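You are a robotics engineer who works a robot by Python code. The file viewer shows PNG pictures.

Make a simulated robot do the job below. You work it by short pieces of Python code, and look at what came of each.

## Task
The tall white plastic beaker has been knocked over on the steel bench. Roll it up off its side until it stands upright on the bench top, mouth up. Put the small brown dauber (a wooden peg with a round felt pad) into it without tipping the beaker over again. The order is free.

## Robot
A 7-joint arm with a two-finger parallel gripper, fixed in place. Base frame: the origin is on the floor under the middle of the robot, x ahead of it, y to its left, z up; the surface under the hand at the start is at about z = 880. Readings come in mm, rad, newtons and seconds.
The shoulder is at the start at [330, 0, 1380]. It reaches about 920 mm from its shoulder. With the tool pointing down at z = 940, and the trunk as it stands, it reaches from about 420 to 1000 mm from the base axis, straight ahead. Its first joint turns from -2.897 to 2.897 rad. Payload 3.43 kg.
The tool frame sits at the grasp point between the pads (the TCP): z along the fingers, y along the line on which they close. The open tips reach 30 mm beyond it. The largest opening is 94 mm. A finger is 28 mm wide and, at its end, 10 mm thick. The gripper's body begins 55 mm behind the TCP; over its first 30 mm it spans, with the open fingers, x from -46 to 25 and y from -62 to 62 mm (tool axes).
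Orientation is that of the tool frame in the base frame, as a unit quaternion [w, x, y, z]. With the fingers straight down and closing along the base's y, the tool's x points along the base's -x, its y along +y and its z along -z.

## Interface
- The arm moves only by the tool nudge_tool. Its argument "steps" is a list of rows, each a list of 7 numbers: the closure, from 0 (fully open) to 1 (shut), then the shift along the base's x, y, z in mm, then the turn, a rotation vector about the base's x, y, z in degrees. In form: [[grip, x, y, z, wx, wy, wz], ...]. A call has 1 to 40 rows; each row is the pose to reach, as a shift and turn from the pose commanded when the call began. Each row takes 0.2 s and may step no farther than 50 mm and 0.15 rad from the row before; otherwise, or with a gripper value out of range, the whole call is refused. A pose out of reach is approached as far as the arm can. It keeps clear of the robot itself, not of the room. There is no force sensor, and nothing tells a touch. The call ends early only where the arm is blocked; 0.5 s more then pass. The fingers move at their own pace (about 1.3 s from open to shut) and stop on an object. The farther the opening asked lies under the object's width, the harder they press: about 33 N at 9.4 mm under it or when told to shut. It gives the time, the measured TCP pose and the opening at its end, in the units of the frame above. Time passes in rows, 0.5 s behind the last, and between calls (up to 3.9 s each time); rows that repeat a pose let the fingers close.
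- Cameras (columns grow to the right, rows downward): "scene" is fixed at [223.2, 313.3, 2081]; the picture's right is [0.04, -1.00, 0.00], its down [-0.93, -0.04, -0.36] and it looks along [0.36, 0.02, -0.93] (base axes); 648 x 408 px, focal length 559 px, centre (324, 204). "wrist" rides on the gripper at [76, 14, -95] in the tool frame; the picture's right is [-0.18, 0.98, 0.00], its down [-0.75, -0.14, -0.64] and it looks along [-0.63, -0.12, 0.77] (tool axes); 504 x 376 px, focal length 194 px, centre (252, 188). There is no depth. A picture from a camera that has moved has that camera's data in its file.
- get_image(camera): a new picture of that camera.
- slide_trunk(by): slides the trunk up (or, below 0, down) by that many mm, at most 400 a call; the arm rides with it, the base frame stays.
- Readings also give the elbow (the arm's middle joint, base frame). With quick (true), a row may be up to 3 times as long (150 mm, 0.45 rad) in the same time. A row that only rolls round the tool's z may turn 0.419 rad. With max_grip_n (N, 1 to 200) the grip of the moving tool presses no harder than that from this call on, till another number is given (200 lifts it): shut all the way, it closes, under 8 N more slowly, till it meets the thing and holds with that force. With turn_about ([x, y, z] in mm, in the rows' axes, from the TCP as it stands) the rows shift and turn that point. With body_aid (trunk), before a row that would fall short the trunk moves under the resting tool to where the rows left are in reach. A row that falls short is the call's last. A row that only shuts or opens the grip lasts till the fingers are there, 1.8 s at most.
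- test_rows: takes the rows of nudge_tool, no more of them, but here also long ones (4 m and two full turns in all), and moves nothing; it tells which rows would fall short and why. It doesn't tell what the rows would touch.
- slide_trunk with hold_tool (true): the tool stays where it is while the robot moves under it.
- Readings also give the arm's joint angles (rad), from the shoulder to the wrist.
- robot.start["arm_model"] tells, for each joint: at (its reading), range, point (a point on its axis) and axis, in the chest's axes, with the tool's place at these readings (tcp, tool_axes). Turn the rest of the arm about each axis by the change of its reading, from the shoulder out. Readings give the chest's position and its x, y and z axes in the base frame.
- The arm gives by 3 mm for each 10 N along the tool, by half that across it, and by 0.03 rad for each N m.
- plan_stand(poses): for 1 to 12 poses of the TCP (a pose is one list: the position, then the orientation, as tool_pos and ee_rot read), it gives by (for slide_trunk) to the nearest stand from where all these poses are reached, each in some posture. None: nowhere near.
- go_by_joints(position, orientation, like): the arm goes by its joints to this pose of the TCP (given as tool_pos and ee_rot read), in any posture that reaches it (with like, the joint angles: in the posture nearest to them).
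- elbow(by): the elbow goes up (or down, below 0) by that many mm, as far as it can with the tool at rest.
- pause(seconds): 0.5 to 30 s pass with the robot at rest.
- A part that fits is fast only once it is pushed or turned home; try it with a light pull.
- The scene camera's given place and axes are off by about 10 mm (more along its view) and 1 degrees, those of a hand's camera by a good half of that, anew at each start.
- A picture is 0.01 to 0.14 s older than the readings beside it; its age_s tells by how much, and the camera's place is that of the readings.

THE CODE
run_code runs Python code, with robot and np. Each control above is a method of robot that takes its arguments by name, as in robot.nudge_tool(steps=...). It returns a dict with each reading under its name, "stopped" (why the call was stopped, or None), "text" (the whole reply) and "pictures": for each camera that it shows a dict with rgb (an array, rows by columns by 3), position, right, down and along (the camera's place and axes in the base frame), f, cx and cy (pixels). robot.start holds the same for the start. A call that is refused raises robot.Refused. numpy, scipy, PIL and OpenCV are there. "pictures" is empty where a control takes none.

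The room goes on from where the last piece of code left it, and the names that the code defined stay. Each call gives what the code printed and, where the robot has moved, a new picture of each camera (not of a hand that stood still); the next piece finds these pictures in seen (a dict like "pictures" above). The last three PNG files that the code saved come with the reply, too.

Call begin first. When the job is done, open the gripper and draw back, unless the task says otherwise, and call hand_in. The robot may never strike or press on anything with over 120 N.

Request:
begin()

```text
The code runs in /workdir/runs/start0.
clock: 0.0
tool_pos: [652.4, 71.9, 1539.5]
ee_rot: [0.0, 0.0, 1.0, -0.001]
gripper_width: 93.9
joint angles: [0.829, 2.07, -0.735, 1.963, 2.435, -2.004, 1.56]
elbow: [559.2, -213.8, 1579.9]
trunk travel left (down, up): [-575.0, 35.0]
chest position: [329.2, 0.8, 1379.5]
chest axes: [[1.0, 0.0, -0.0002], [0.0, 1.0, 0.0], [0.0002, 0.0, 1.0]]
at 0 s; pictures: scene, wrist
```

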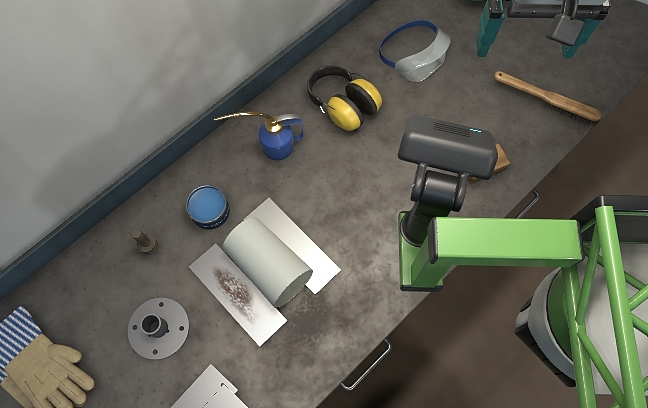

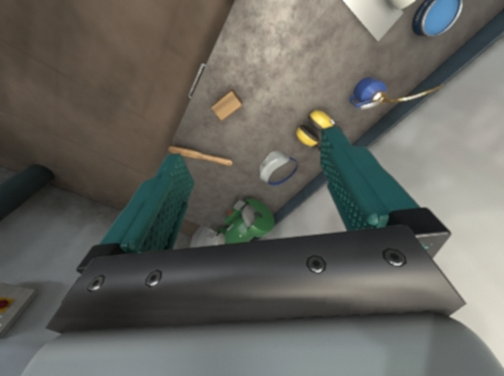

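```python
from PIL import Image
import json
s=robot.start
print({k:v for k,v in s.items() if k!='pictures'})
for k,p in s['pictures'].items():
    print(k,{a:b for a,b in p.items() if a!='rgb'})
im=Image.fromarray(s['pictures']['scene']['rgb'])
im.crop((110,160,370,380)).resize((1300,1100),Image.BICUBIC).save('a.png')
im.resize((1296,816),Image.BICUBIC).save('b.png')
```

```text
{'stopped': None, 'text': 'clock: 0.0\ntool_pos: [652.4, 71.9, 1539.5]\nee_rot: [0.0, 0.0, 1.0, -0.001]\ngripper_width: 93.9\njoint angles: [0.829, 2.07, -0.735, 1.963, 2.435, -2.004, 1.56]\nelbow: [559.2, -213.8, 1579.9]\ntrunk travel left (down, up): [-575.0, 35.0]\nchest position: [329.2, 0.8, 1379.5]\nchest axes: [[1.0, 0.0, -0.0002], [0.0, 1.0, 0.0], [0.0002, 0.0, 1.0]]', 'clock': 0.0, 'tool_pos': [652.4, 71.9, 1539.5], 'ee_rot': [0.0, 0.0, 1.0, -0.001], 'gripper_width': 93.9, 'joint angles': [0.829, 2.07, -0.735, 1.963, 2.435, -2.004, 1.56], 'elbow': [559.2, -213.8, 1579.9], 'trunk travel left (down, up)': [-575.0, 35.0], 'chest position': [329.2, 0.8, 1379.5], 'chest axes': [[1.0, 0.0, -0.0002], [0.0, 1.0, 0.0], [0.0002, 0.0, 1.0]], 'arm_model': {'at': [0.82973, 2.06996, -0.73443, 1.96297, 2.43526, -2.00311, 1.56102], 'range': [[-2.86234, 2.86234], [-1.15192, 2.16421], [-2.56563, 2.56563], [0.03491, 2.56563], [-2.86234, 2.86234], [-2.00713, 2.00713], [-3.00197, 3.00197]], 'point': [[-0.3, 0.0, 100.3], [-0.2, 0.0, 0.3], [65.7, -72.1, 53.6], [229.2, -213.5, 202.3], [254.3, -130.2, 272.4], [320.8, 72.3, 366.3], [320.9, 72.3, 296.3]], 'axis': [[0.0002, 0.0, -1.0], [-0.7378, -0.675, -0.0001], [0.5926, -0.6478, 0.4787], [-0.7642, -0.2643, 0.5883], [0.0087, 0.9078, 0.4193], [0.9999, -0.0102, 0.0012], [0.0012, 0.0002, -1.0]], 'slides': [False, False, False, False, False, False, False], 'tcp': [321.1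, 72.3, 161.3], 'tool_axes': [[-1.0, 0.0003, -0.0012], [0.0003, 1.0, 0.0002], [0.0012, 0.0002, -1.0]]}}
scene {'position': array([ 223.2,  313.3, 2081. ]), 'right': array([ 0.043 , -0.9991,  0.    ]), 'down': array([-0.9303, -0.0401, -0.3646]), 'along': array([ 0.3643,  0.0157, -0.9312]), 'f': 559.1, 'cx': 324.0, 'cy': 204.0, 'age_s': 0.111}
wrist {'position': array([ 575.7,   86.1, 1636.1]), 'right': array([1.847e-01, 9.827e-01, 3.000e-04]), 'down': array([ 0.7545, -0.142 ,  0.6408]), 'along': array([ 0.6298, -0.1181, -0.7677]), 'f': 193.8, 'cx': 252.0, 'cy': 188.0, 'age_s': 0.029}
at 0 s; pictures: a.png, b.png
```

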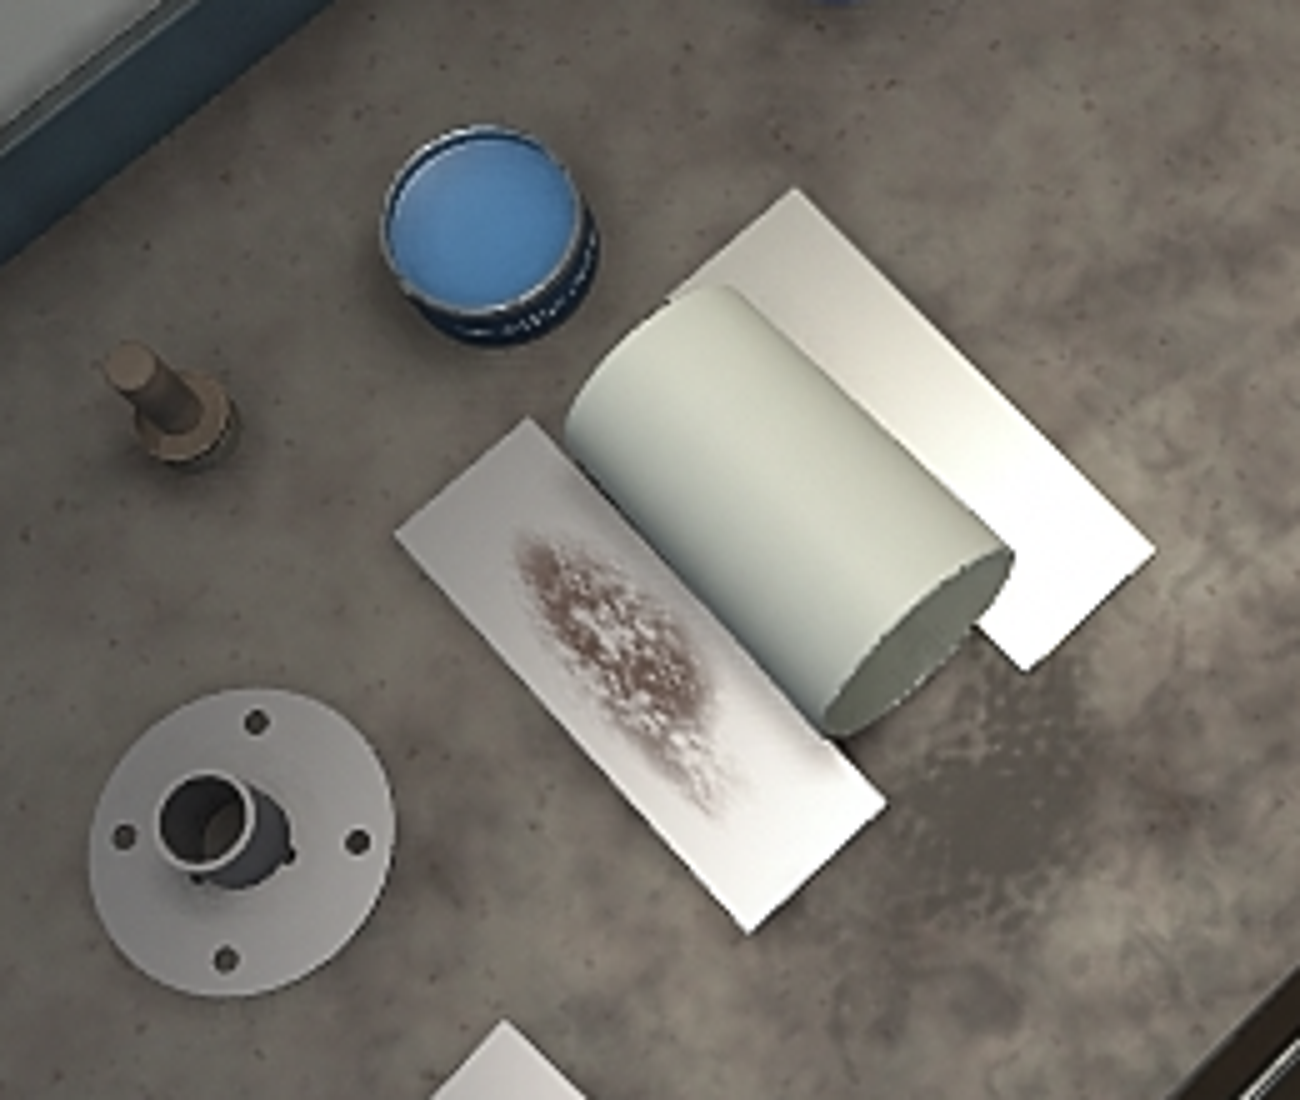

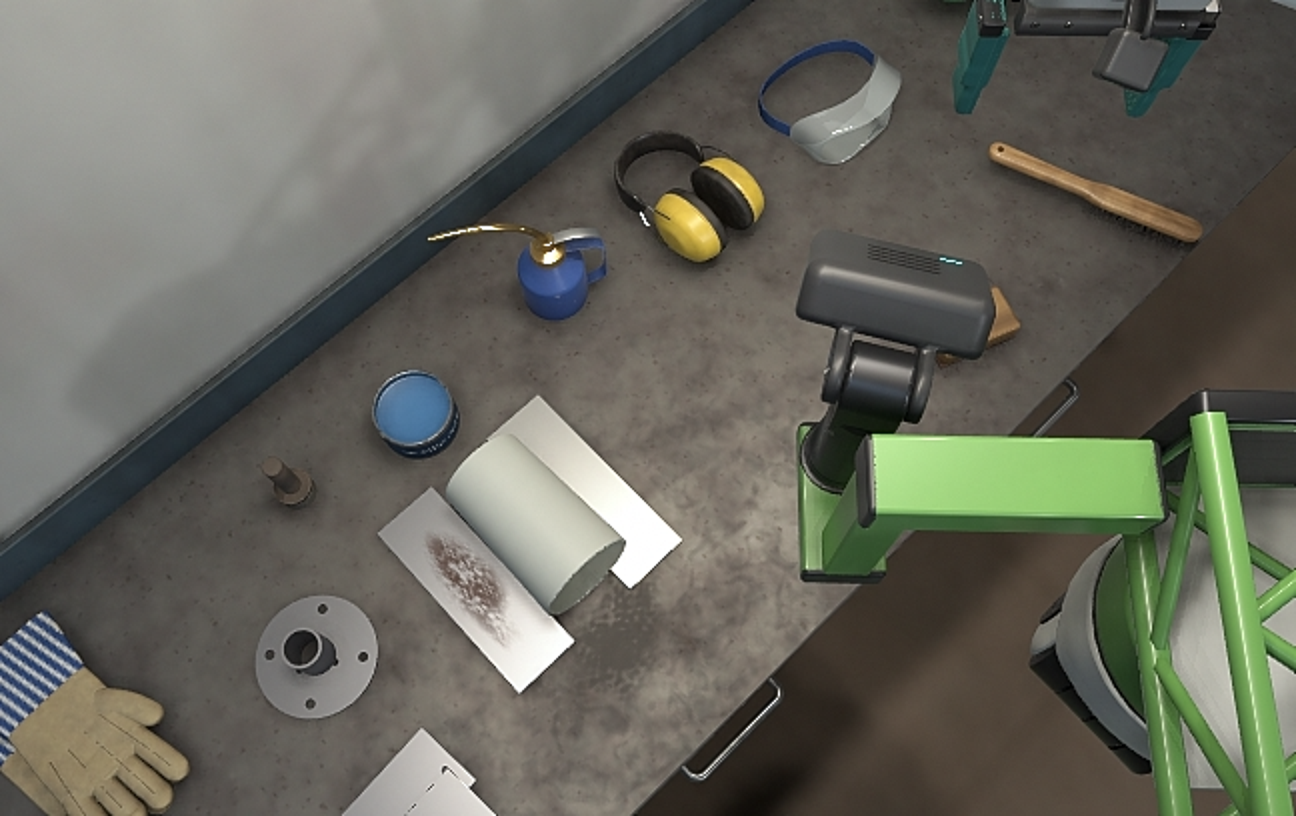

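```python
def ray(p,u,v):
    d=np.array(p['along'])+np.array(p['right'])*(u-p['cx'])/p['f']+np.array(p['down'])*(v-p['cy'])/p['f']
    return d/np.linalg.norm(d)
def bp(p,u,v,z):
    d=ray(p,u,v);o=np.array(p['position']);return o+d*(z-o[2])/d[2]
def proj(p,X):
    X=np.atleast_2d(X)-np.array(p['position'])
    z=X@np.array(p['along'])
    return np.stack([p['cx']+p['f']*(X@np.array(p['right']))/z,p['cy']+p['f']*(X@np.array(p['down']))/z],-1)
np.set_printoptions(precision=1,suppress=True)
S0=s['pictures']['scene']
def c(u,v): return (110+u/5,160+v/5)
for n,(u,v),z in [('pl1a',(530,417),882),('pl1b',(395,535),882),('pl1c',(748,933),882),('pl1d',(887,802),882),('pl2a',(795,187),882),('pl2b',(1156,550),882),('pl2c',(1026,671),882),('pl2d',(665,300),882),
 ('mouthL',(832,735),935),('mouthR',(1012,552),935),('botL',(568,435),935),('botR',(725,285),935),('tin',(483,220),920),('tinb',(497,255),880),('daub',(187,420),890),('daubtop',(130,365),950),('flange',(243,842),885)]:
    print(n,bp(S0,*c(u,v),z))
for u,v in [(632,815),(855,590),(1035,435),(1290,150),(0,600),(750,5)]:
    print(bp(S0,u/2,v/2,880))
```

```text
pl1a [587.1 571.3 882. ]
pl1b [530.4 624.6 882. ]
pl1c [366.1 454.4 882. ]
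pl1d [423.  399.9 882. ]
pl2a [703.2 461.4 882. ]
pl2b [538. 289. 882.]
pl2c [481.8 343.5 882. ]
pl2d [645.2 516.1 882. ]
mouthL [440.4 420.5 935. ]
mouthR [520.6 350.5 935. ]
botL [563.7 542.7 935. ]
botR [634.6 481.7 935. ]
tin [666.1 594.4 920. ]
tinb [664.5 595.6 880. ]
daub [576.7 721.9 890. ]
daubtop [582.2 729.4 950. ]
flange [394.  670.5 885. ]
[251.5 330.7 880. ]
[491.  100.2 880. ]
[ 679.  -109.7  880. ]
[1079.  -464.6  880. ]
[ 440.3 1023.6  880. ]
[1279.6  221.7  880. ]
at 0 s; pictures: none, as the robot has not moved
```

```python
from scipy.spatial.transform import Rotation as Rot, Slerp
def q2R(q): return Rot.from_quat([q[1],q[2],q[3],q[0]])
def R2q(R):
    q=R.as_quat(); return [float(q[3]),float(q[0]),float(q[1]),float(q[2])]
def frame(y,z):
    z=np.array(z,float);z/=np.linalg.norm(z);y=np.array(y,float);y-=z*(y@z);y/=np.linalg.norm(y)
    return Rot.from_matrix(np.stack([np.cross(y,z),y,z],1))
ST={'p':np.array(s['tool_pos']),'R':q2R(s['ee_rot']),'g':0.0,'last':s}
def rows_for(poses,g=None):
    rows=[]
    for i,pp in enumerate(poses):
        p,R=pp[0],pp[1]
        gg=pp[2] if len(pp)>2 else (ST['g'] if g is None else g)
        rows.append([float(gg)]+[float(x) for x in (np.array(p)-ST['p'])]+[float(x) for x in np.degrees((R*ST['R'].inv()).as_rotvec())])
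    return rows
def line(p0,R0,p1,R1,step=35,astep=0.1):
    p0=np.array(p0,float);p1=np.array(p1,float)
    n=max(1,int(np.ceil(max(np.linalg.norm(p1-p0)/step,(R1*R0.inv()).magnitude()/astep))))
    sl=Slerp([0,1],Rot.concatenate([R0,R1]))
    return [(p0+(p1-p0)*k/n,sl(k/n)) for k in range(1,n+1)]
def show(r):
    print('t',r['clock'],'pos',r['tool_pos'],'rot',r['ee_rot'],'w',r['gripper_width'],'stopped',r['stopped'])
    print('  q',r['joint angles'],'elbow',r['elbow'],'chest',r['chest position'])
def run(poses,g=None,**kw):
    for i in range(0,len(poses),40):
        ch=poses[i:i+40]
        rows=rows_for(ch,g)
        r=robot.nudge_tool(steps=rows,**kw)
        ST['last']=r;ST['g']=rows[-1][0]
        ST['p']=np.array(ch[-1][0],float);ST['R']=ch[-1][1]
        e=np.array(r['tool_pos'])-ST['p'];ea=np.degrees((q2R(r['ee_rot'])*ST['R'].inv()).as_rotvec())
        show(r);print('  err',e,ea)
        if r['stopped'] or np.linalg.norm(e)>15:
            print(r['text']);sync(r);return r
    return r
def sync(r):
    ST['p']=np.array(r['tool_pos']);ST['R']=q2R(r['ee_rot']);ST['last']=r
def go(p,R=None,g=None,step=35,astep=0.1,**kw):
    R=ST['R'] if R is None else R
    return run(line(ST['p'],ST['R'],p,R,step,astep),g,**kw)
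def test(poses):
    r=robot.test_rows(steps=rows_for(poses));print(r['text']);return r
Z=np.array([0,0,1.]);U=np.array([0.684,0.73,0]);U/=np.linalg.norm(U);W=np.cross(Z,U)
Rview=frame(W,-Z)
test([((480,330,1250),Rview)])
M=np.array([480,385,984.])
for sg in (1,-1):
    Rg=frame(sg*Z,U);Re=frame(sg*U,-Z)
    print(sg,robot.plan_stand(poses=[list(M-70*U)+R2q(Rg),list(M)+R2q(Rg),[455,360,1050]+R2q(Re)])['text'])
    test([((480,330,1250),Re),(M-70*U+Z*100,Rg),(M-70*U,Rg),(M,Rg),((455,360,1050),Re)])
```

```text
would fall short: row 1 (row 1: the arm would meet the robot's body; short by 301.0 mm and 0.576 rad; another posture of the arm reaches the last pose; with body_aid the robot looks for a place from which the rows are in reach)
1 by: 0.0
would fall short: row 1, 2, 3, 4, 5 (row 1: the arm would meet the robot's body; short by 306.0 mm and 0.541 rad; another posture of the arm reaches the last pose; with body_aid the robot looks for a place from which the rows are in reach)
-1 by: 0.0
would fall short: row 1, 2, 3, 4, 5 (row 1: the arm would meet the robot's body; short by 276.0 mm and 1.571 rad; another posture of the arm reaches the last pose; with body_aid the robot looks for a place from which the rows are in reach)
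at 0 s; pictures: scene, wrist
```

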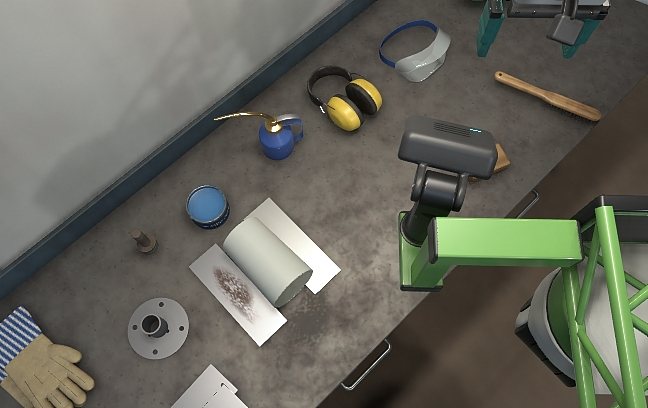

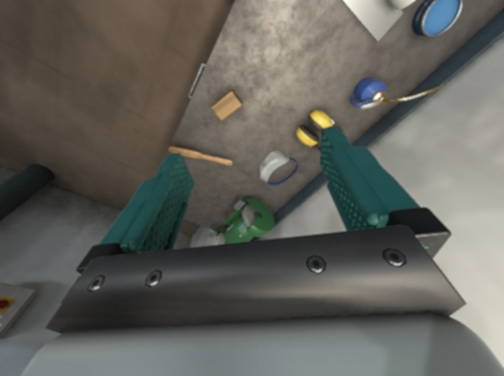

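```python
am=s['arm_model']
Q0=np.array(am['at']);PT=np.array(am['point']);AX=np.array(am['axis']);AX/=np.linalg.norm(AX,axis=1)[:,None];RNG=np.array(am['range'])
TCP0=np.array(am['tcp']);TA=np.array(am['tool_axes']).T
def fk(q,chest=(329.2,0.8,1379.5)):
    R=np.eye(3);t=np.array(chest,float);pts=[];axs=[]
    for i in range(7):
        pts.append(R@PT[i]+t);axs.append(R@AX[i])
        Ri=Rot.from_rotvec(AX[i]*(q[i]-Q0[i])).as_matrix()
        t=t+R@(PT[i]-Ri@PT[i]);R=R@Ri
    return R@TCP0+t,Rot.from_matrix(R@TA),np.array(pts),np.array(axs)
print(fk(Q0)[0],fk(Q0)[2]);print(fk(np.zeros(7))[0],fk(np.zeros(7))[2],fk(np.zeros(7))[3])
Rd=ST['R']
for path in ([((720,72,1400),Rd),((700,150,1200),Rd),((480,330,1200),Rview)],
             [((720,72,1400),Rd),((700,250,1250),Rd),((480,330,1200),Rd)],
             [((680,72,1200),Rd),((600,300,1200),Rd),((500,350,1200),frame(U,-Z))]):
    test(path)
```

```text
[ 650.3   73.1 1540.8] [[ 328.9    0.8 1479.8]
 [ 329.     0.8 1379.8]
 [ 394.9  -71.3 1433.1]
 [ 558.4 -212.7 1581.8]
 [ 583.5 -129.4 1651.9]
 [ 650.    73.1 1745.8]
 [ 650.1   73.1 1675.8]]
[329.  -63.8 474.8] [[ 328.9    0.8 1479.8]
 [ 329.     0.9 1379.8]
 [ 329.     0.8 1268.5]
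 [ 366.5    0.9 1008.9]
 [ 329.     0.8  903.6]
 [ 329.   -63.8  679.8]
 [ 329.   -63.8  609.8]] [[ 0.  0. -1.]
 [-0. -1.  0.]
 [ 0. -0. -1.]
 [-0. -1.  0.]
 [ 0. -0. -1.]
 [-0. -1.  0.]
 [-0. -0. -1.]]
would fall short: row 3 (row 3: the arm would meet the robot's body; short by 88.0 mm and 0.262 rad; another posture of the arm reaches the last pose; with body_aid the robot looks for a place from which the rows are in reach)
would fall short: row 3 (row 3: the arm would meet the robot's body; short by 40.0 mm and 0.0 rad; another posture of the arm reaches the last pose; with body_aid the robot looks for a place from which the rows are in reach)
would fall short: row 3 (row 3: joint 7 at its end (1 is at the shoulder); short by 17.0 mm and 0.122 rad; another posture of the arm reaches the last pose; with body_aid the robot looks for a place from which the rows are in reach)
at 0 s; pictures: scene, wrist
```

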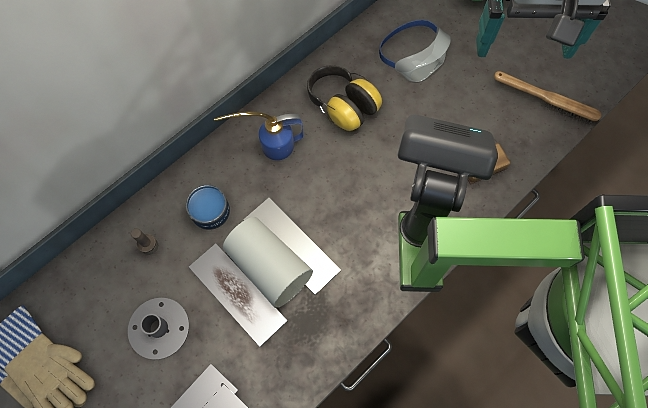

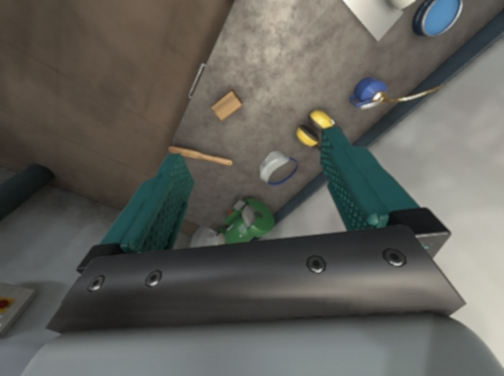

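```python
from scipy.optimize import least_squares
def ik(p,R,q0,chest=(329.2,0.8,1379.5),reg=0.02,iters=80):
    q=np.array(q0,float)
    for it in range(iters):
        t,Rr,pts,axs=fk(q,chest)
        e=np.r_[(np.array(p)-t)/300,(R*Rr.inv()).as_rotvec()]
        if np.linalg.norm(e)<1e-4:break
        J=np.r_[np.cross(axs,t-pts).T/300,axs.T]
        dq=J.T@np.linalg.solve(J@J.T+1e-3*np.eye(6),e)
        dq*=min(1,0.4/np.abs(dq).max())
        q=np.clip(q+dq,RNG[:,0],RNG[:,1])
    return q,np.linalg.norm(e)
rng=np.random.default_rng(0)
def sols(p,R,n=60,chest=(329.2,0.8,1379.5)):
    out=[]
    for k in range(n):
        q,e=ik(p,R,rng.uniform(RNG[:,0],RNG[:,1]),chest)
        if e<1e-3: out.append(q)
    return out
def marg(q): return np.min(np.minimum(q-RNG[:,0],RNG[:,1]-q))
np.set_printoptions(precision=2,suppress=True,linewidth=150)
def roll_path(sg,n=9):
    P0=np.array([599,512,880.]);L=175;D=104;out=[]
    for th in np.linspace(0,np.pi/2,n):
        a=-U*np.cos(th)+Z*np.sin(th);b=Z*np.cos(th)+U*np.sin(th)
        P=P0-U*320*th/(np.pi/2)
        out.append((P+a*L+b*D,frame(sg*b,-a)))
    return out
for sg in (1,-1):
    path=roll_path(sg)
    res=[]
    for q in sols(*path[0],n=80):
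        qs=[q];ok=True
        for p,R in path[1:]:
            qq,e=ik(p,R,qs[-1]);qs.append(qq)
            if e>1e-3: ok=False;break
        if ok: res.append((min(marg(x) for x in qs),qs))
    res.sort(key=lambda x:-x[0])
    print('sg',sg,len(res),path[-1][0])
    for m,qs in res[:10]:
        print(round(m,2),qs[0],fk(qs[0])[2][3],'->',qs[-1],fk(qs[-1])[2][3])
```

```text
sg 1 10 [ 451.31  354.38 1055.  ]
0.02 [ 0.01 -0.74 -0.87  1.86 -0.47  0.21  1.49] [  95.92   31.86 1090.43] -> [ 0.83 -0.88 -1.75  2.02 -0.97 -1.98  1.24] [ 161.56  239.5  1147.44]
0.0 [ 0.48  0.54 -2.54  1.74 -1.36 -1.24 -2.85] [ 482.99  -56.26 1045.08] -> [-0.14  1.2  -1.8   2.37  1.15 -1.69 -3.  ] [ 662.94   84.4  1236.65]
0.0 [ 0.06 -0.77 -0.85  1.82 -0.65  0.27  1.64] [  90.9    43.03 1095.98] -> [ 0.83 -0.85 -1.77  2.02 -0.95 -2.01  1.26] [ 165.69  235.73 1140.75]
0.0 [-0.13 -0.69 -0.84  2.05  0.47  0.04  0.6 ] [ 109.94    0.94 1078.08] -> [ 0.84 -1.15 -1.54  2.   -1.17 -1.71  1.08] [ 131.2   277.93 1227.86]
0.0 [-2.86  0.95  2.44  2.15  1.35 -0.54 -0.39] [  62.1   102.71 1140.09] -> [-1.79  2.1   2.57  1.99 -1.9  -0.52  1.04] [ 275.64  333.66 1539.2 ]
0.0 [ 0.35 -0.99 -0.69  2.15  1.34 -0.62 -0.42] [  60.19  123.24 1152.26] -> [ 0.84 -1.15 -1.54  2.   -1.17 -1.71  1.08] [ 131.2   277.93 1227.86]
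0.0 [-0.09 -0.7  -0.87  1.98  0.12  0.1   0.94] [ 106.8     8.65 1080.48] -> [ 0.84 -1.15 -1.54  2.   -1.17 -1.71  1.08] [ 131.2   277.93 1227.86]
0.0 [-0.08 -0.71 -0.87  1.95 -0.    0.12  1.05] [ 105.23   12.12 1081.77] -> [ 0.84 -1.15 -1.54  2.   -1.17 -1.71  1.08] [ 131.2   277.93 1227.86]
0.0 [ 0.22 -0.91 -0.71  2.15  1.35 -0.48 -0.37] [  65.23   86.15 1130.47] -> [ 0.84 -1.15 -1.54  2.   -1.17 -1.71  1.08] [ 131.2   277.93 1227.86]
0.0 [ 0.61 -1.15 -0.62  2.15  1.29 -0.94 -0.53] [  73.57  205.23 1200.96] -> [ 0.84 -1.15 -1.54  2.   -1.17 -1.71  1.08] [ 131.2   277.93 1227.86]
sg -1 12 [ 451.31  354.38 1055.  ]
0.0 [ 0.02 -0.75 -0.87  1.85 -0.49  0.22 -1.63] [  95.39   33.07 1090.99] -> [ 0.83 -0.85 -1.77  2.02 -0.95 -2.01 -1.89] [ 165.45  235.92 1141.1 ]
0.0 [ 0.08 -0.78 -0.85  1.81 -0.71  0.29 -1.44] [  88.88   47.88 1098.46] -> [ 0.83 -0.85 -1.77  2.02 -0.95 -2.01 -1.88] [ 165.67  235.72 1140.75]
0.0 [ 0.45  0.55 -2.54  1.74 -1.35 -1.27  0.29] [ 489.58  -52.45 1047.56] -> [ 0.83 -0.85 -1.77  2.02 -0.95 -2.01 -1.88] [ 165.67  235.72 1140.75]
0.0 [-0.13 -0.69 -0.84  2.05  0.49  0.04 -2.56] [ 110.09    0.58 1077.97] -> [ 0.84 -1.15 -1.54  2.   -1.17 -1.71 -2.06] [ 131.2   277.92 1227.86]
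0.0 [-0.13 -0.7  -0.78  2.12  0.96 -0.05 -3.  ] [ 108.39   -0.82 1079.21] -> [ 0.84 -1.15 -1.54  2.   -1.17 -1.71 -2.06] [ 131.2   277.92 1227.86]
0.0 [-0.05 -0.72 -0.88  1.91 -0.21  0.16 -1.9 ] [ 101.84   19.39 1084.71] -> [ 0.84 -1.15 -1.54  2.   -1.17 -1.71 -2.06] [ 131.2   277.92 1227.86]
0.0 [-0.14 -0.69 -0.81  2.09  0.75 -0.   -2.8 ] [ 110.37   -1.88 1077.78] -> [ 0.84 -1.15 -1.54  2.   -1.17 -1.71 -2.06] [ 131.2   277.92 1227.86]
0.0 [ 0.43  0.56 -2.53  1.74 -1.34 -1.28  0.3 ] [ 492.65  -50.56 1048.77] -> [ 0.83 -0.85 -1.77  2.02 -0.95 -2.01 -1.88] [ 165.67  235.72 1140.75]
0.0 [-2.56 -0.5   0.57  1.74 -1.41 -1.18  0.28] [ 466.05  -65.11 1039.44] -> [-2.31  0.85  1.37  2.02 -0.95 -2.01 -1.88] [ 165.63  235.82 1140.76]
0.0 [-0.11 -0.69 -0.86  2.01  0.28  0.07 -2.36] [ 108.63    4.5  1079.05] -> [ 0.84 -1.15 -1.54  2.   -1.17 -1.71 -2.06] [ 131.2   277.92 1227.86]
at 0 s; pictures: none, as the robot has not moved
```

```python
Rd=frame([0,1,0],-Z)
r=test([((720,72,1400),Rd),((700,200,1200),Rd),((600,330,1150),Rd),((520,380,1120),Rd)])
print(r.keys())
if 'would fall short' not in r['text']:
    go((720,72,1400),Rd);go((700,200,1200));go((600,330,1150))
```

```text
every row is in reach
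dict_keys(['stopped', 'text', 'every row is in reach', 'pictures'])
t 1.5 pos [717.8, 71.4, 1401.2] rot [0.0, 0.0, 1.0, -0.001] w 93.9 stopped None
  q [0.822, 1.878, -1.049, 2.145, 2.126, -1.808, 1.473] elbow [590.4, -232.8, 1511.7] chest [329.1, 0.8, 1379.1]
  err [-2.2 -0.6  1.2] [-0.11  0.    0.  ]
t 3.5 pos [698.0, 200.4, 1200.0] rot [0.0, 0.0, 1.0, -0.001] w 93.9 stopped None
  q [0.496, 1.669, -1.539, 2.292, 1.665, -1.531, 1.796] elbow [670.5, -139.5, 1416.9] chest [329.9, -0.2, 1377.8]
  err [-2.   0.4  0. ] [-0.11  0.    0.  ]
t 5.0 pos [598.3, 330.1, 1150.5] rot [0.001, 0.001, 1.0, -0.001] w 93.9 stopped None
  q [0.089, 1.613, -1.653, 2.274, 1.55, -1.484, 2.185] elbow [703.9, 7.1, 1388.7] chest [328.3, -0.1, 1373.5]
  err [-1.7  0.1  0.5] [-0.11 -0.11 -0.11]
at 5 s; pictures: scene, wrist
```

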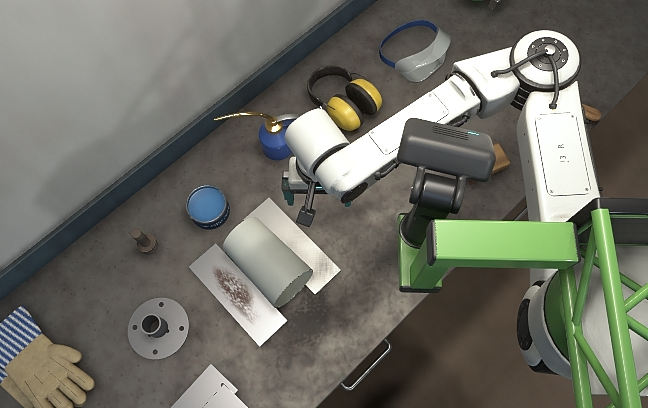

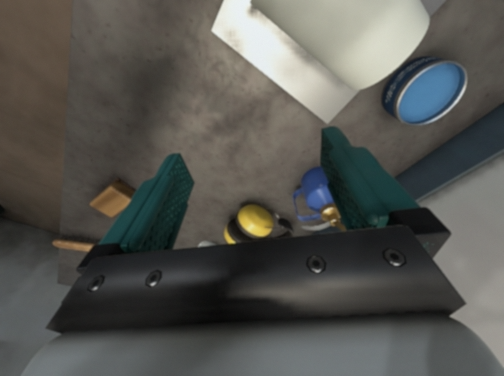

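```python
V=[]
def keep(name=None):
    V.append({k:dict(v) for k,v in seen.items()});return len(V)-1
keep()
Rv=frame(Rot.from_euler('z',25,degrees=True).apply([0,1,0]),-Z)
r=test([((470,350,1090),Rv)])
if 'would fall short' not in r['text']:
    go((470,350,1090),Rv)
```

```text
every row is in reach
t 6.3 pos [468.8, 348.9, 1090.9] rot [0.003, -0.216, 0.976, 0.001] w 93.9 stopped None
  q [-0.15, 1.52, -1.81, 2.417, 1.351, -1.454, 2.152] elbow [691.1, 92.8, 1341.8] chest [330.9, 0.2, 1370.3]
  err [-1.2 -1.1  0.9] [ 0.19 -0.31 -0.04]
at 6 s; pictures: scene, wrist
```

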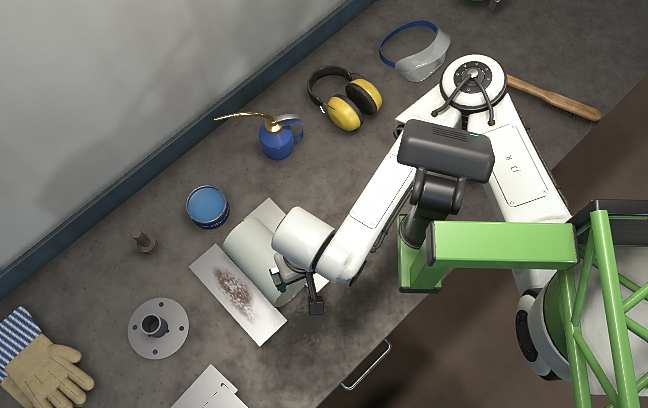

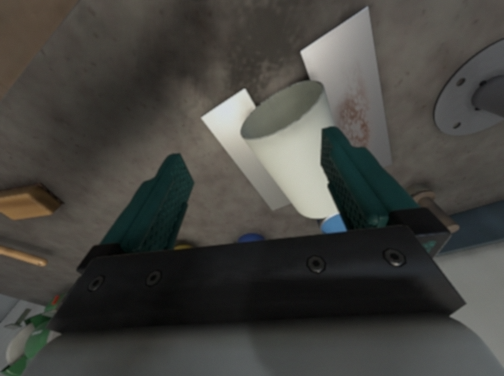

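```python
keep()
def big(p,name,box=None,k=3):
    im=Image.fromarray(p['rgb'])
    if box: im=im.crop(box)
    im.resize((im.width*k,im.height*k),Image.BICUBIC).save(name)
big(V[1]['wrist'],'a.png',(150,0,504,260),4)
Rv2=frame(Rot.from_euler('z',35,degrees=True).apply([0,1,0]),-Z)
r=test([((520,560,1120),Rv2)])
if 'would fall short' not in r['text']:
    go((520,560,1120),Rv2)
```

```text
every row is in reach
t 8.2 pos [520.0, 559.7, 1120.1] rot [-0.002, -0.301, 0.954, 0.0] w 93.9 stopped None
  q [-0.576, 1.538, -1.667, 1.588, 1.541, -1.475, 1.557] elbow [617.5, 234.7, 1357.1] chest [330.3, -0.2, 1373.3]
  err [ 0.  -0.3  0.1] [-0.07  0.22  0.02]
at 8 s; pictures: scene, wrist, a.png
```

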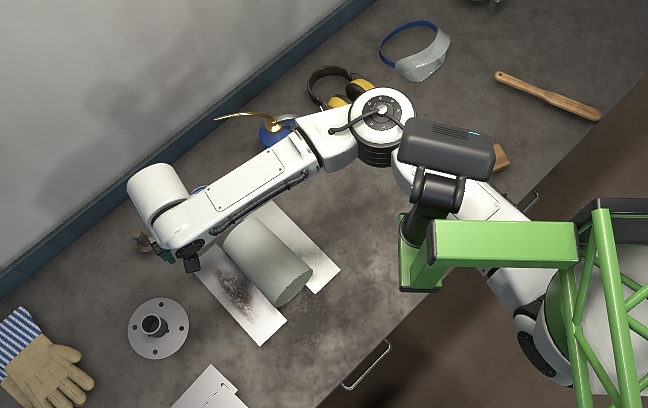

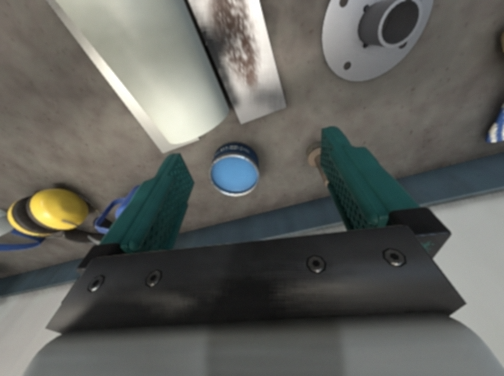

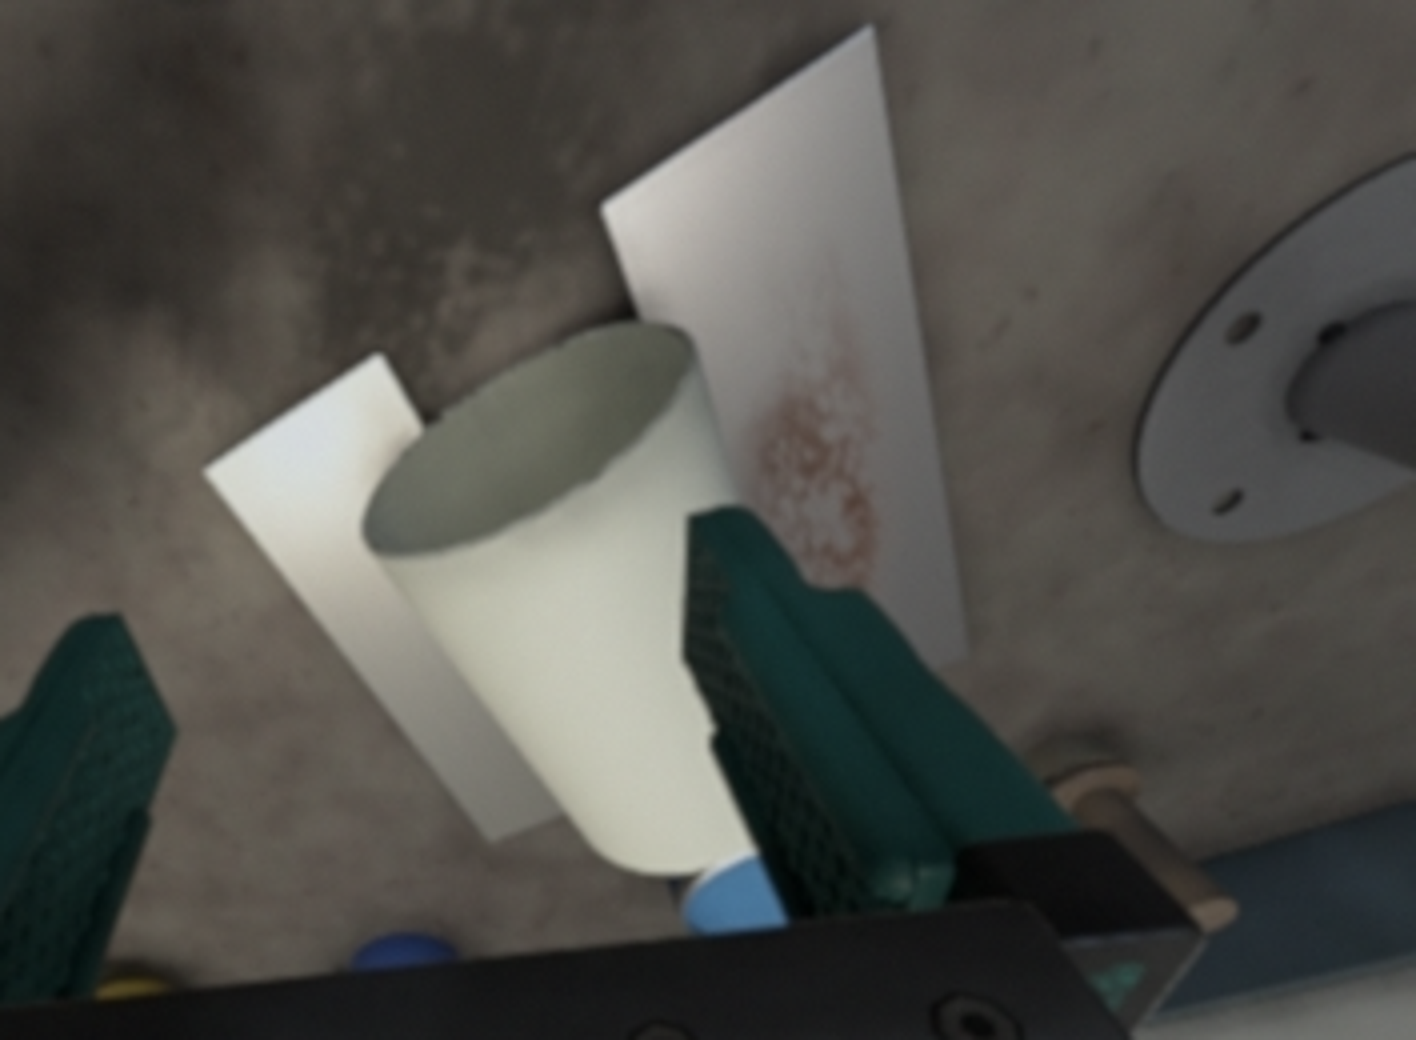

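```python
keep()
r=test([((555,690,1070),Rv2)])
if 'would fall short' not in r['text']:
    go((555,690,1070),Rv2)
```

```text
would fall short: row 1 (row 1: the arm is stretched; short by 14.0 mm and 0.0 rad; no clear posture reaches the last pose from here; it does with the tool turned by [0.524, -0.087, 0.0] rad about the base axes; with body_aid the robot looks for a place from which the rows are in reach)
at 8 s; pictures: scene, wrist
```

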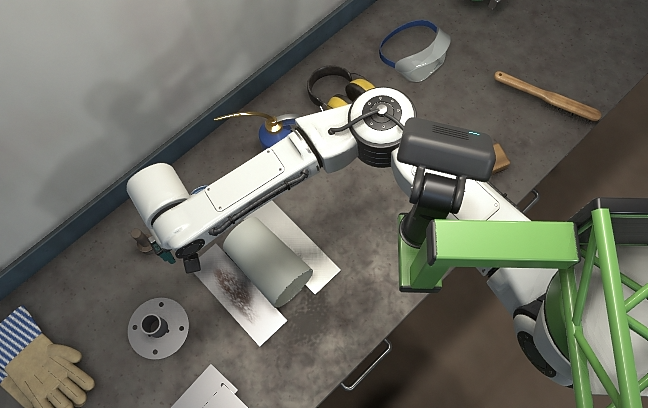

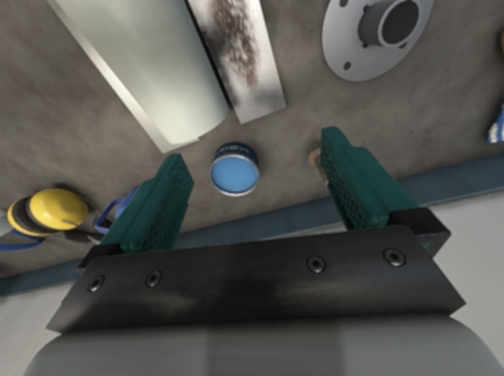

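```python
Rv3=frame(Rot.from_euler('z',60,degrees=True).apply([0,1,0]),-Z)
r=test([((540,650,1060),Rv3)])
if 'would fall short' not in r['text']:
    go((540,650,1060),Rv3)
```

```text
every row is in reach
t 9.7 pos [539.0, 649.8, 1060.6] rot [0.001, -0.501, 0.865, 0.003] w 93.9 stopped None
  q [-0.888, 1.443, -1.681, 0.958, 1.529, -1.403, 0.806] elbow [531.5, 309.7, 1324.1] chest [329.5, -0.6, 1373.1]
  err [-1.  -0.2  0.6] [0.36 0.07 0.16]
at 10 s; pictures: scene, wrist
```

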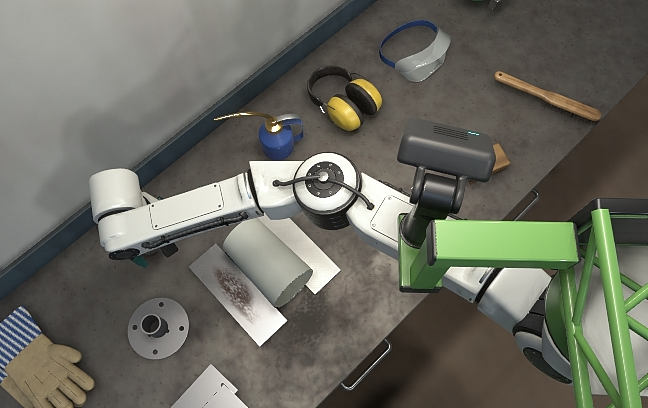

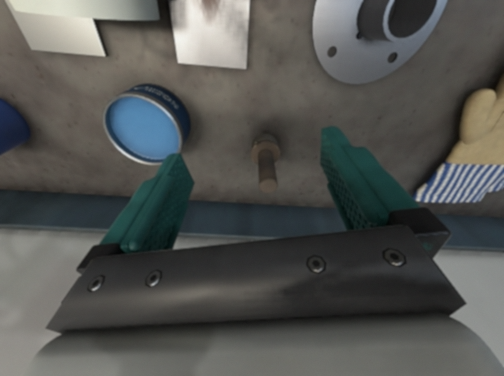

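```python
keep()
Rv4=frame(Rot.from_euler('z',140,degrees=True).apply([0,1,0]),-Z)
r=test([((540,600,1130),Rv3),((500,480,1130),Rv4)])
if 'would fall short' not in r['text']:
    go((540,600,1130),Rv3);go((500,480,1130),Rv4)
big(V[3]['wrist'],'a.png',(0,0,460,220),3)
big(V[2]['wrist'],'b.png',(30,0,460,220),3)
big(V[0]['wrist'],'c.png',(190,0,490,140),4)
```

```text
every row is in reach
t 10.7 pos [540.7, 601.9, 1132.0] rot [0.002, -0.501, 0.866, 0.003] w 93.9 stopped None
  q [-0.67, 1.489, -1.581, 1.361, 1.487, -1.536, 0.986] elbow [598.6, 261.1, 1346.4] chest [330.4, -0.5, 1379.4]
  err [0.7 1.9 2. ] [ 0.41 -0.03  0.1 ]
t 13.9 pos [498.5, 480.0, 1131.4] rot [-0.001, 0.94, -0.342, 0.0] w 93.9 stopped None
  q [-0.389, 1.487, -1.646, 1.96, 1.464, -1.532, -0.089] elbow [658.5, 174.4, 1350.4] chest [330.3, -0.3, 1385.8]
  err [-1.5  0.   1.4] [ 0.11 -0.04  0.01]
at 14 s; pictures: scene, wrist, a.png, b.png, c.png
```

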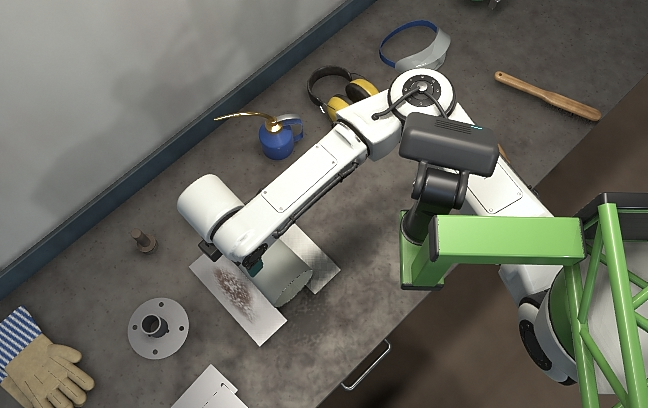

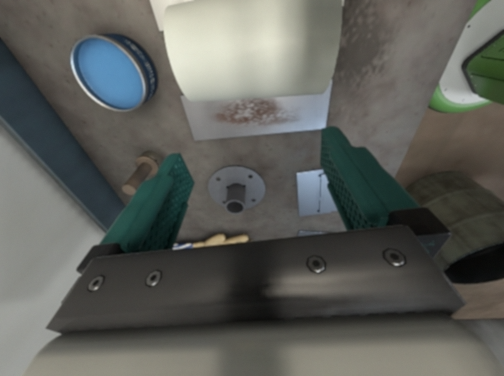

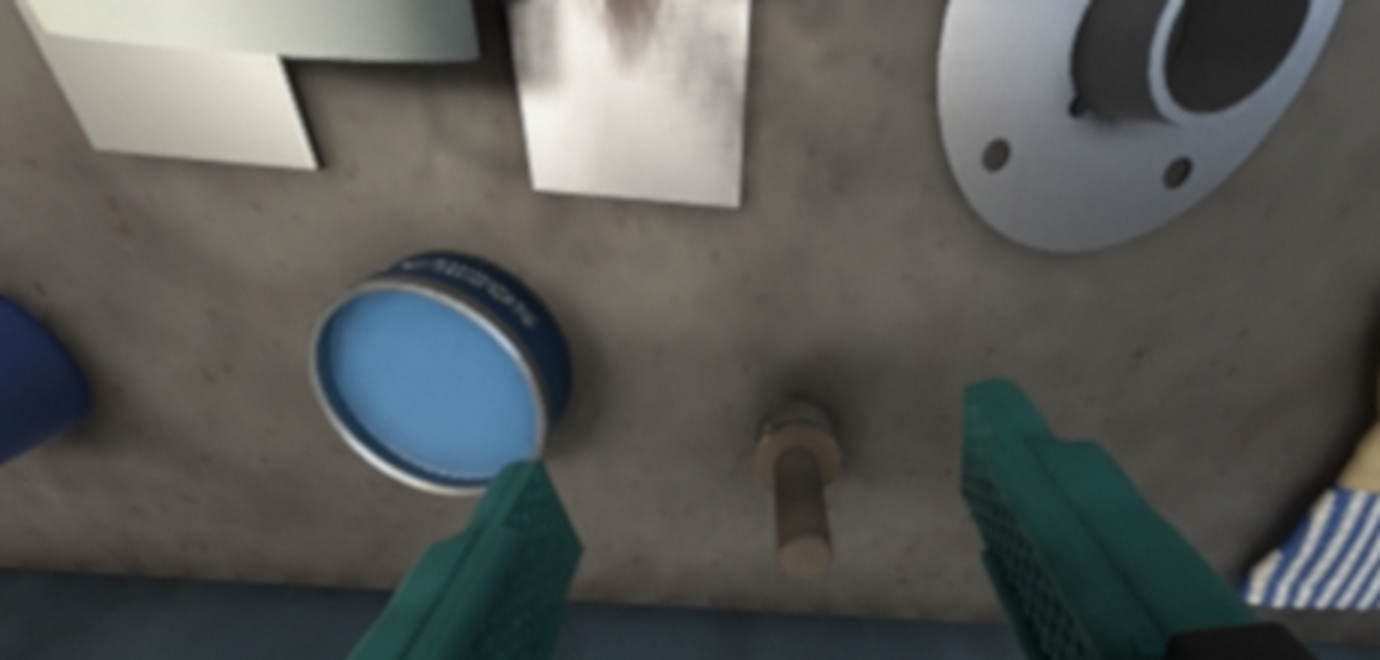

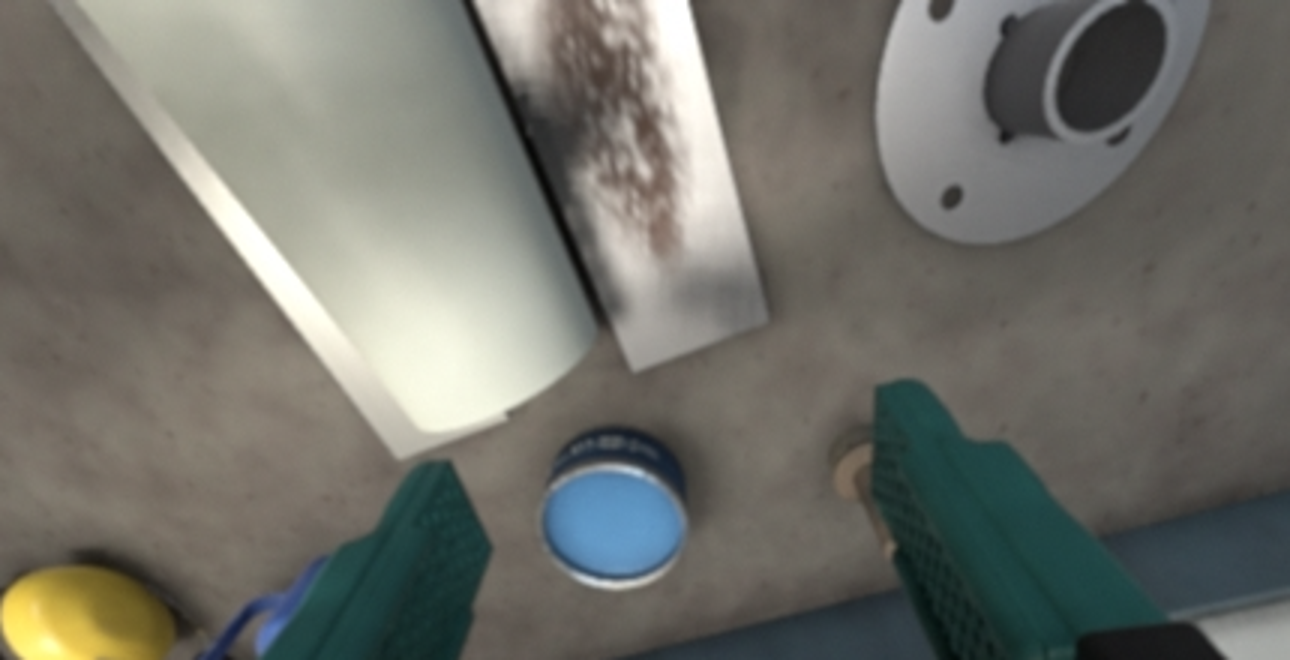

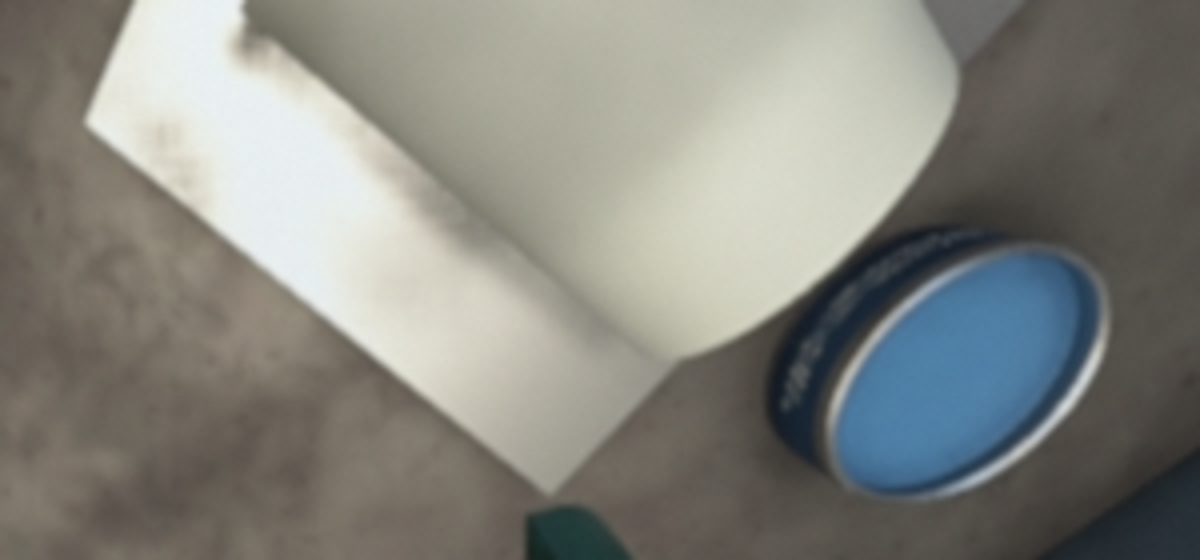

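```python
keep()
r=test([((560,400,1110),Rv4)])
if 'would fall short' not in r['text']:
    go((560,400,1110),Rv4)
p=robot.get_image(camera='wrist')['pictures']['wrist']
big(V[4]['wrist'],'a.png',(50,0,400,240),4)
big(p,'b.png',(80,0,430,240),4)
```

```text
every row is in reach
t 15.0 pos [559.3, 401.5, 1108.9] rot [-0.001, 0.939, -0.343, 0.0] w 93.9 stopped None
  q [-0.126, 1.45, -1.716, 2.122, 1.391, -1.51, -0.178] elbow [692.6, 82.7, 1339.7] chest [330.6, 1.9, 1390.4]
  err [-0.7  1.5 -1.1] [ 0.11 -0.04 -0.13]
at 15 s; pictures: scene, wrist, a.png, b.png
```

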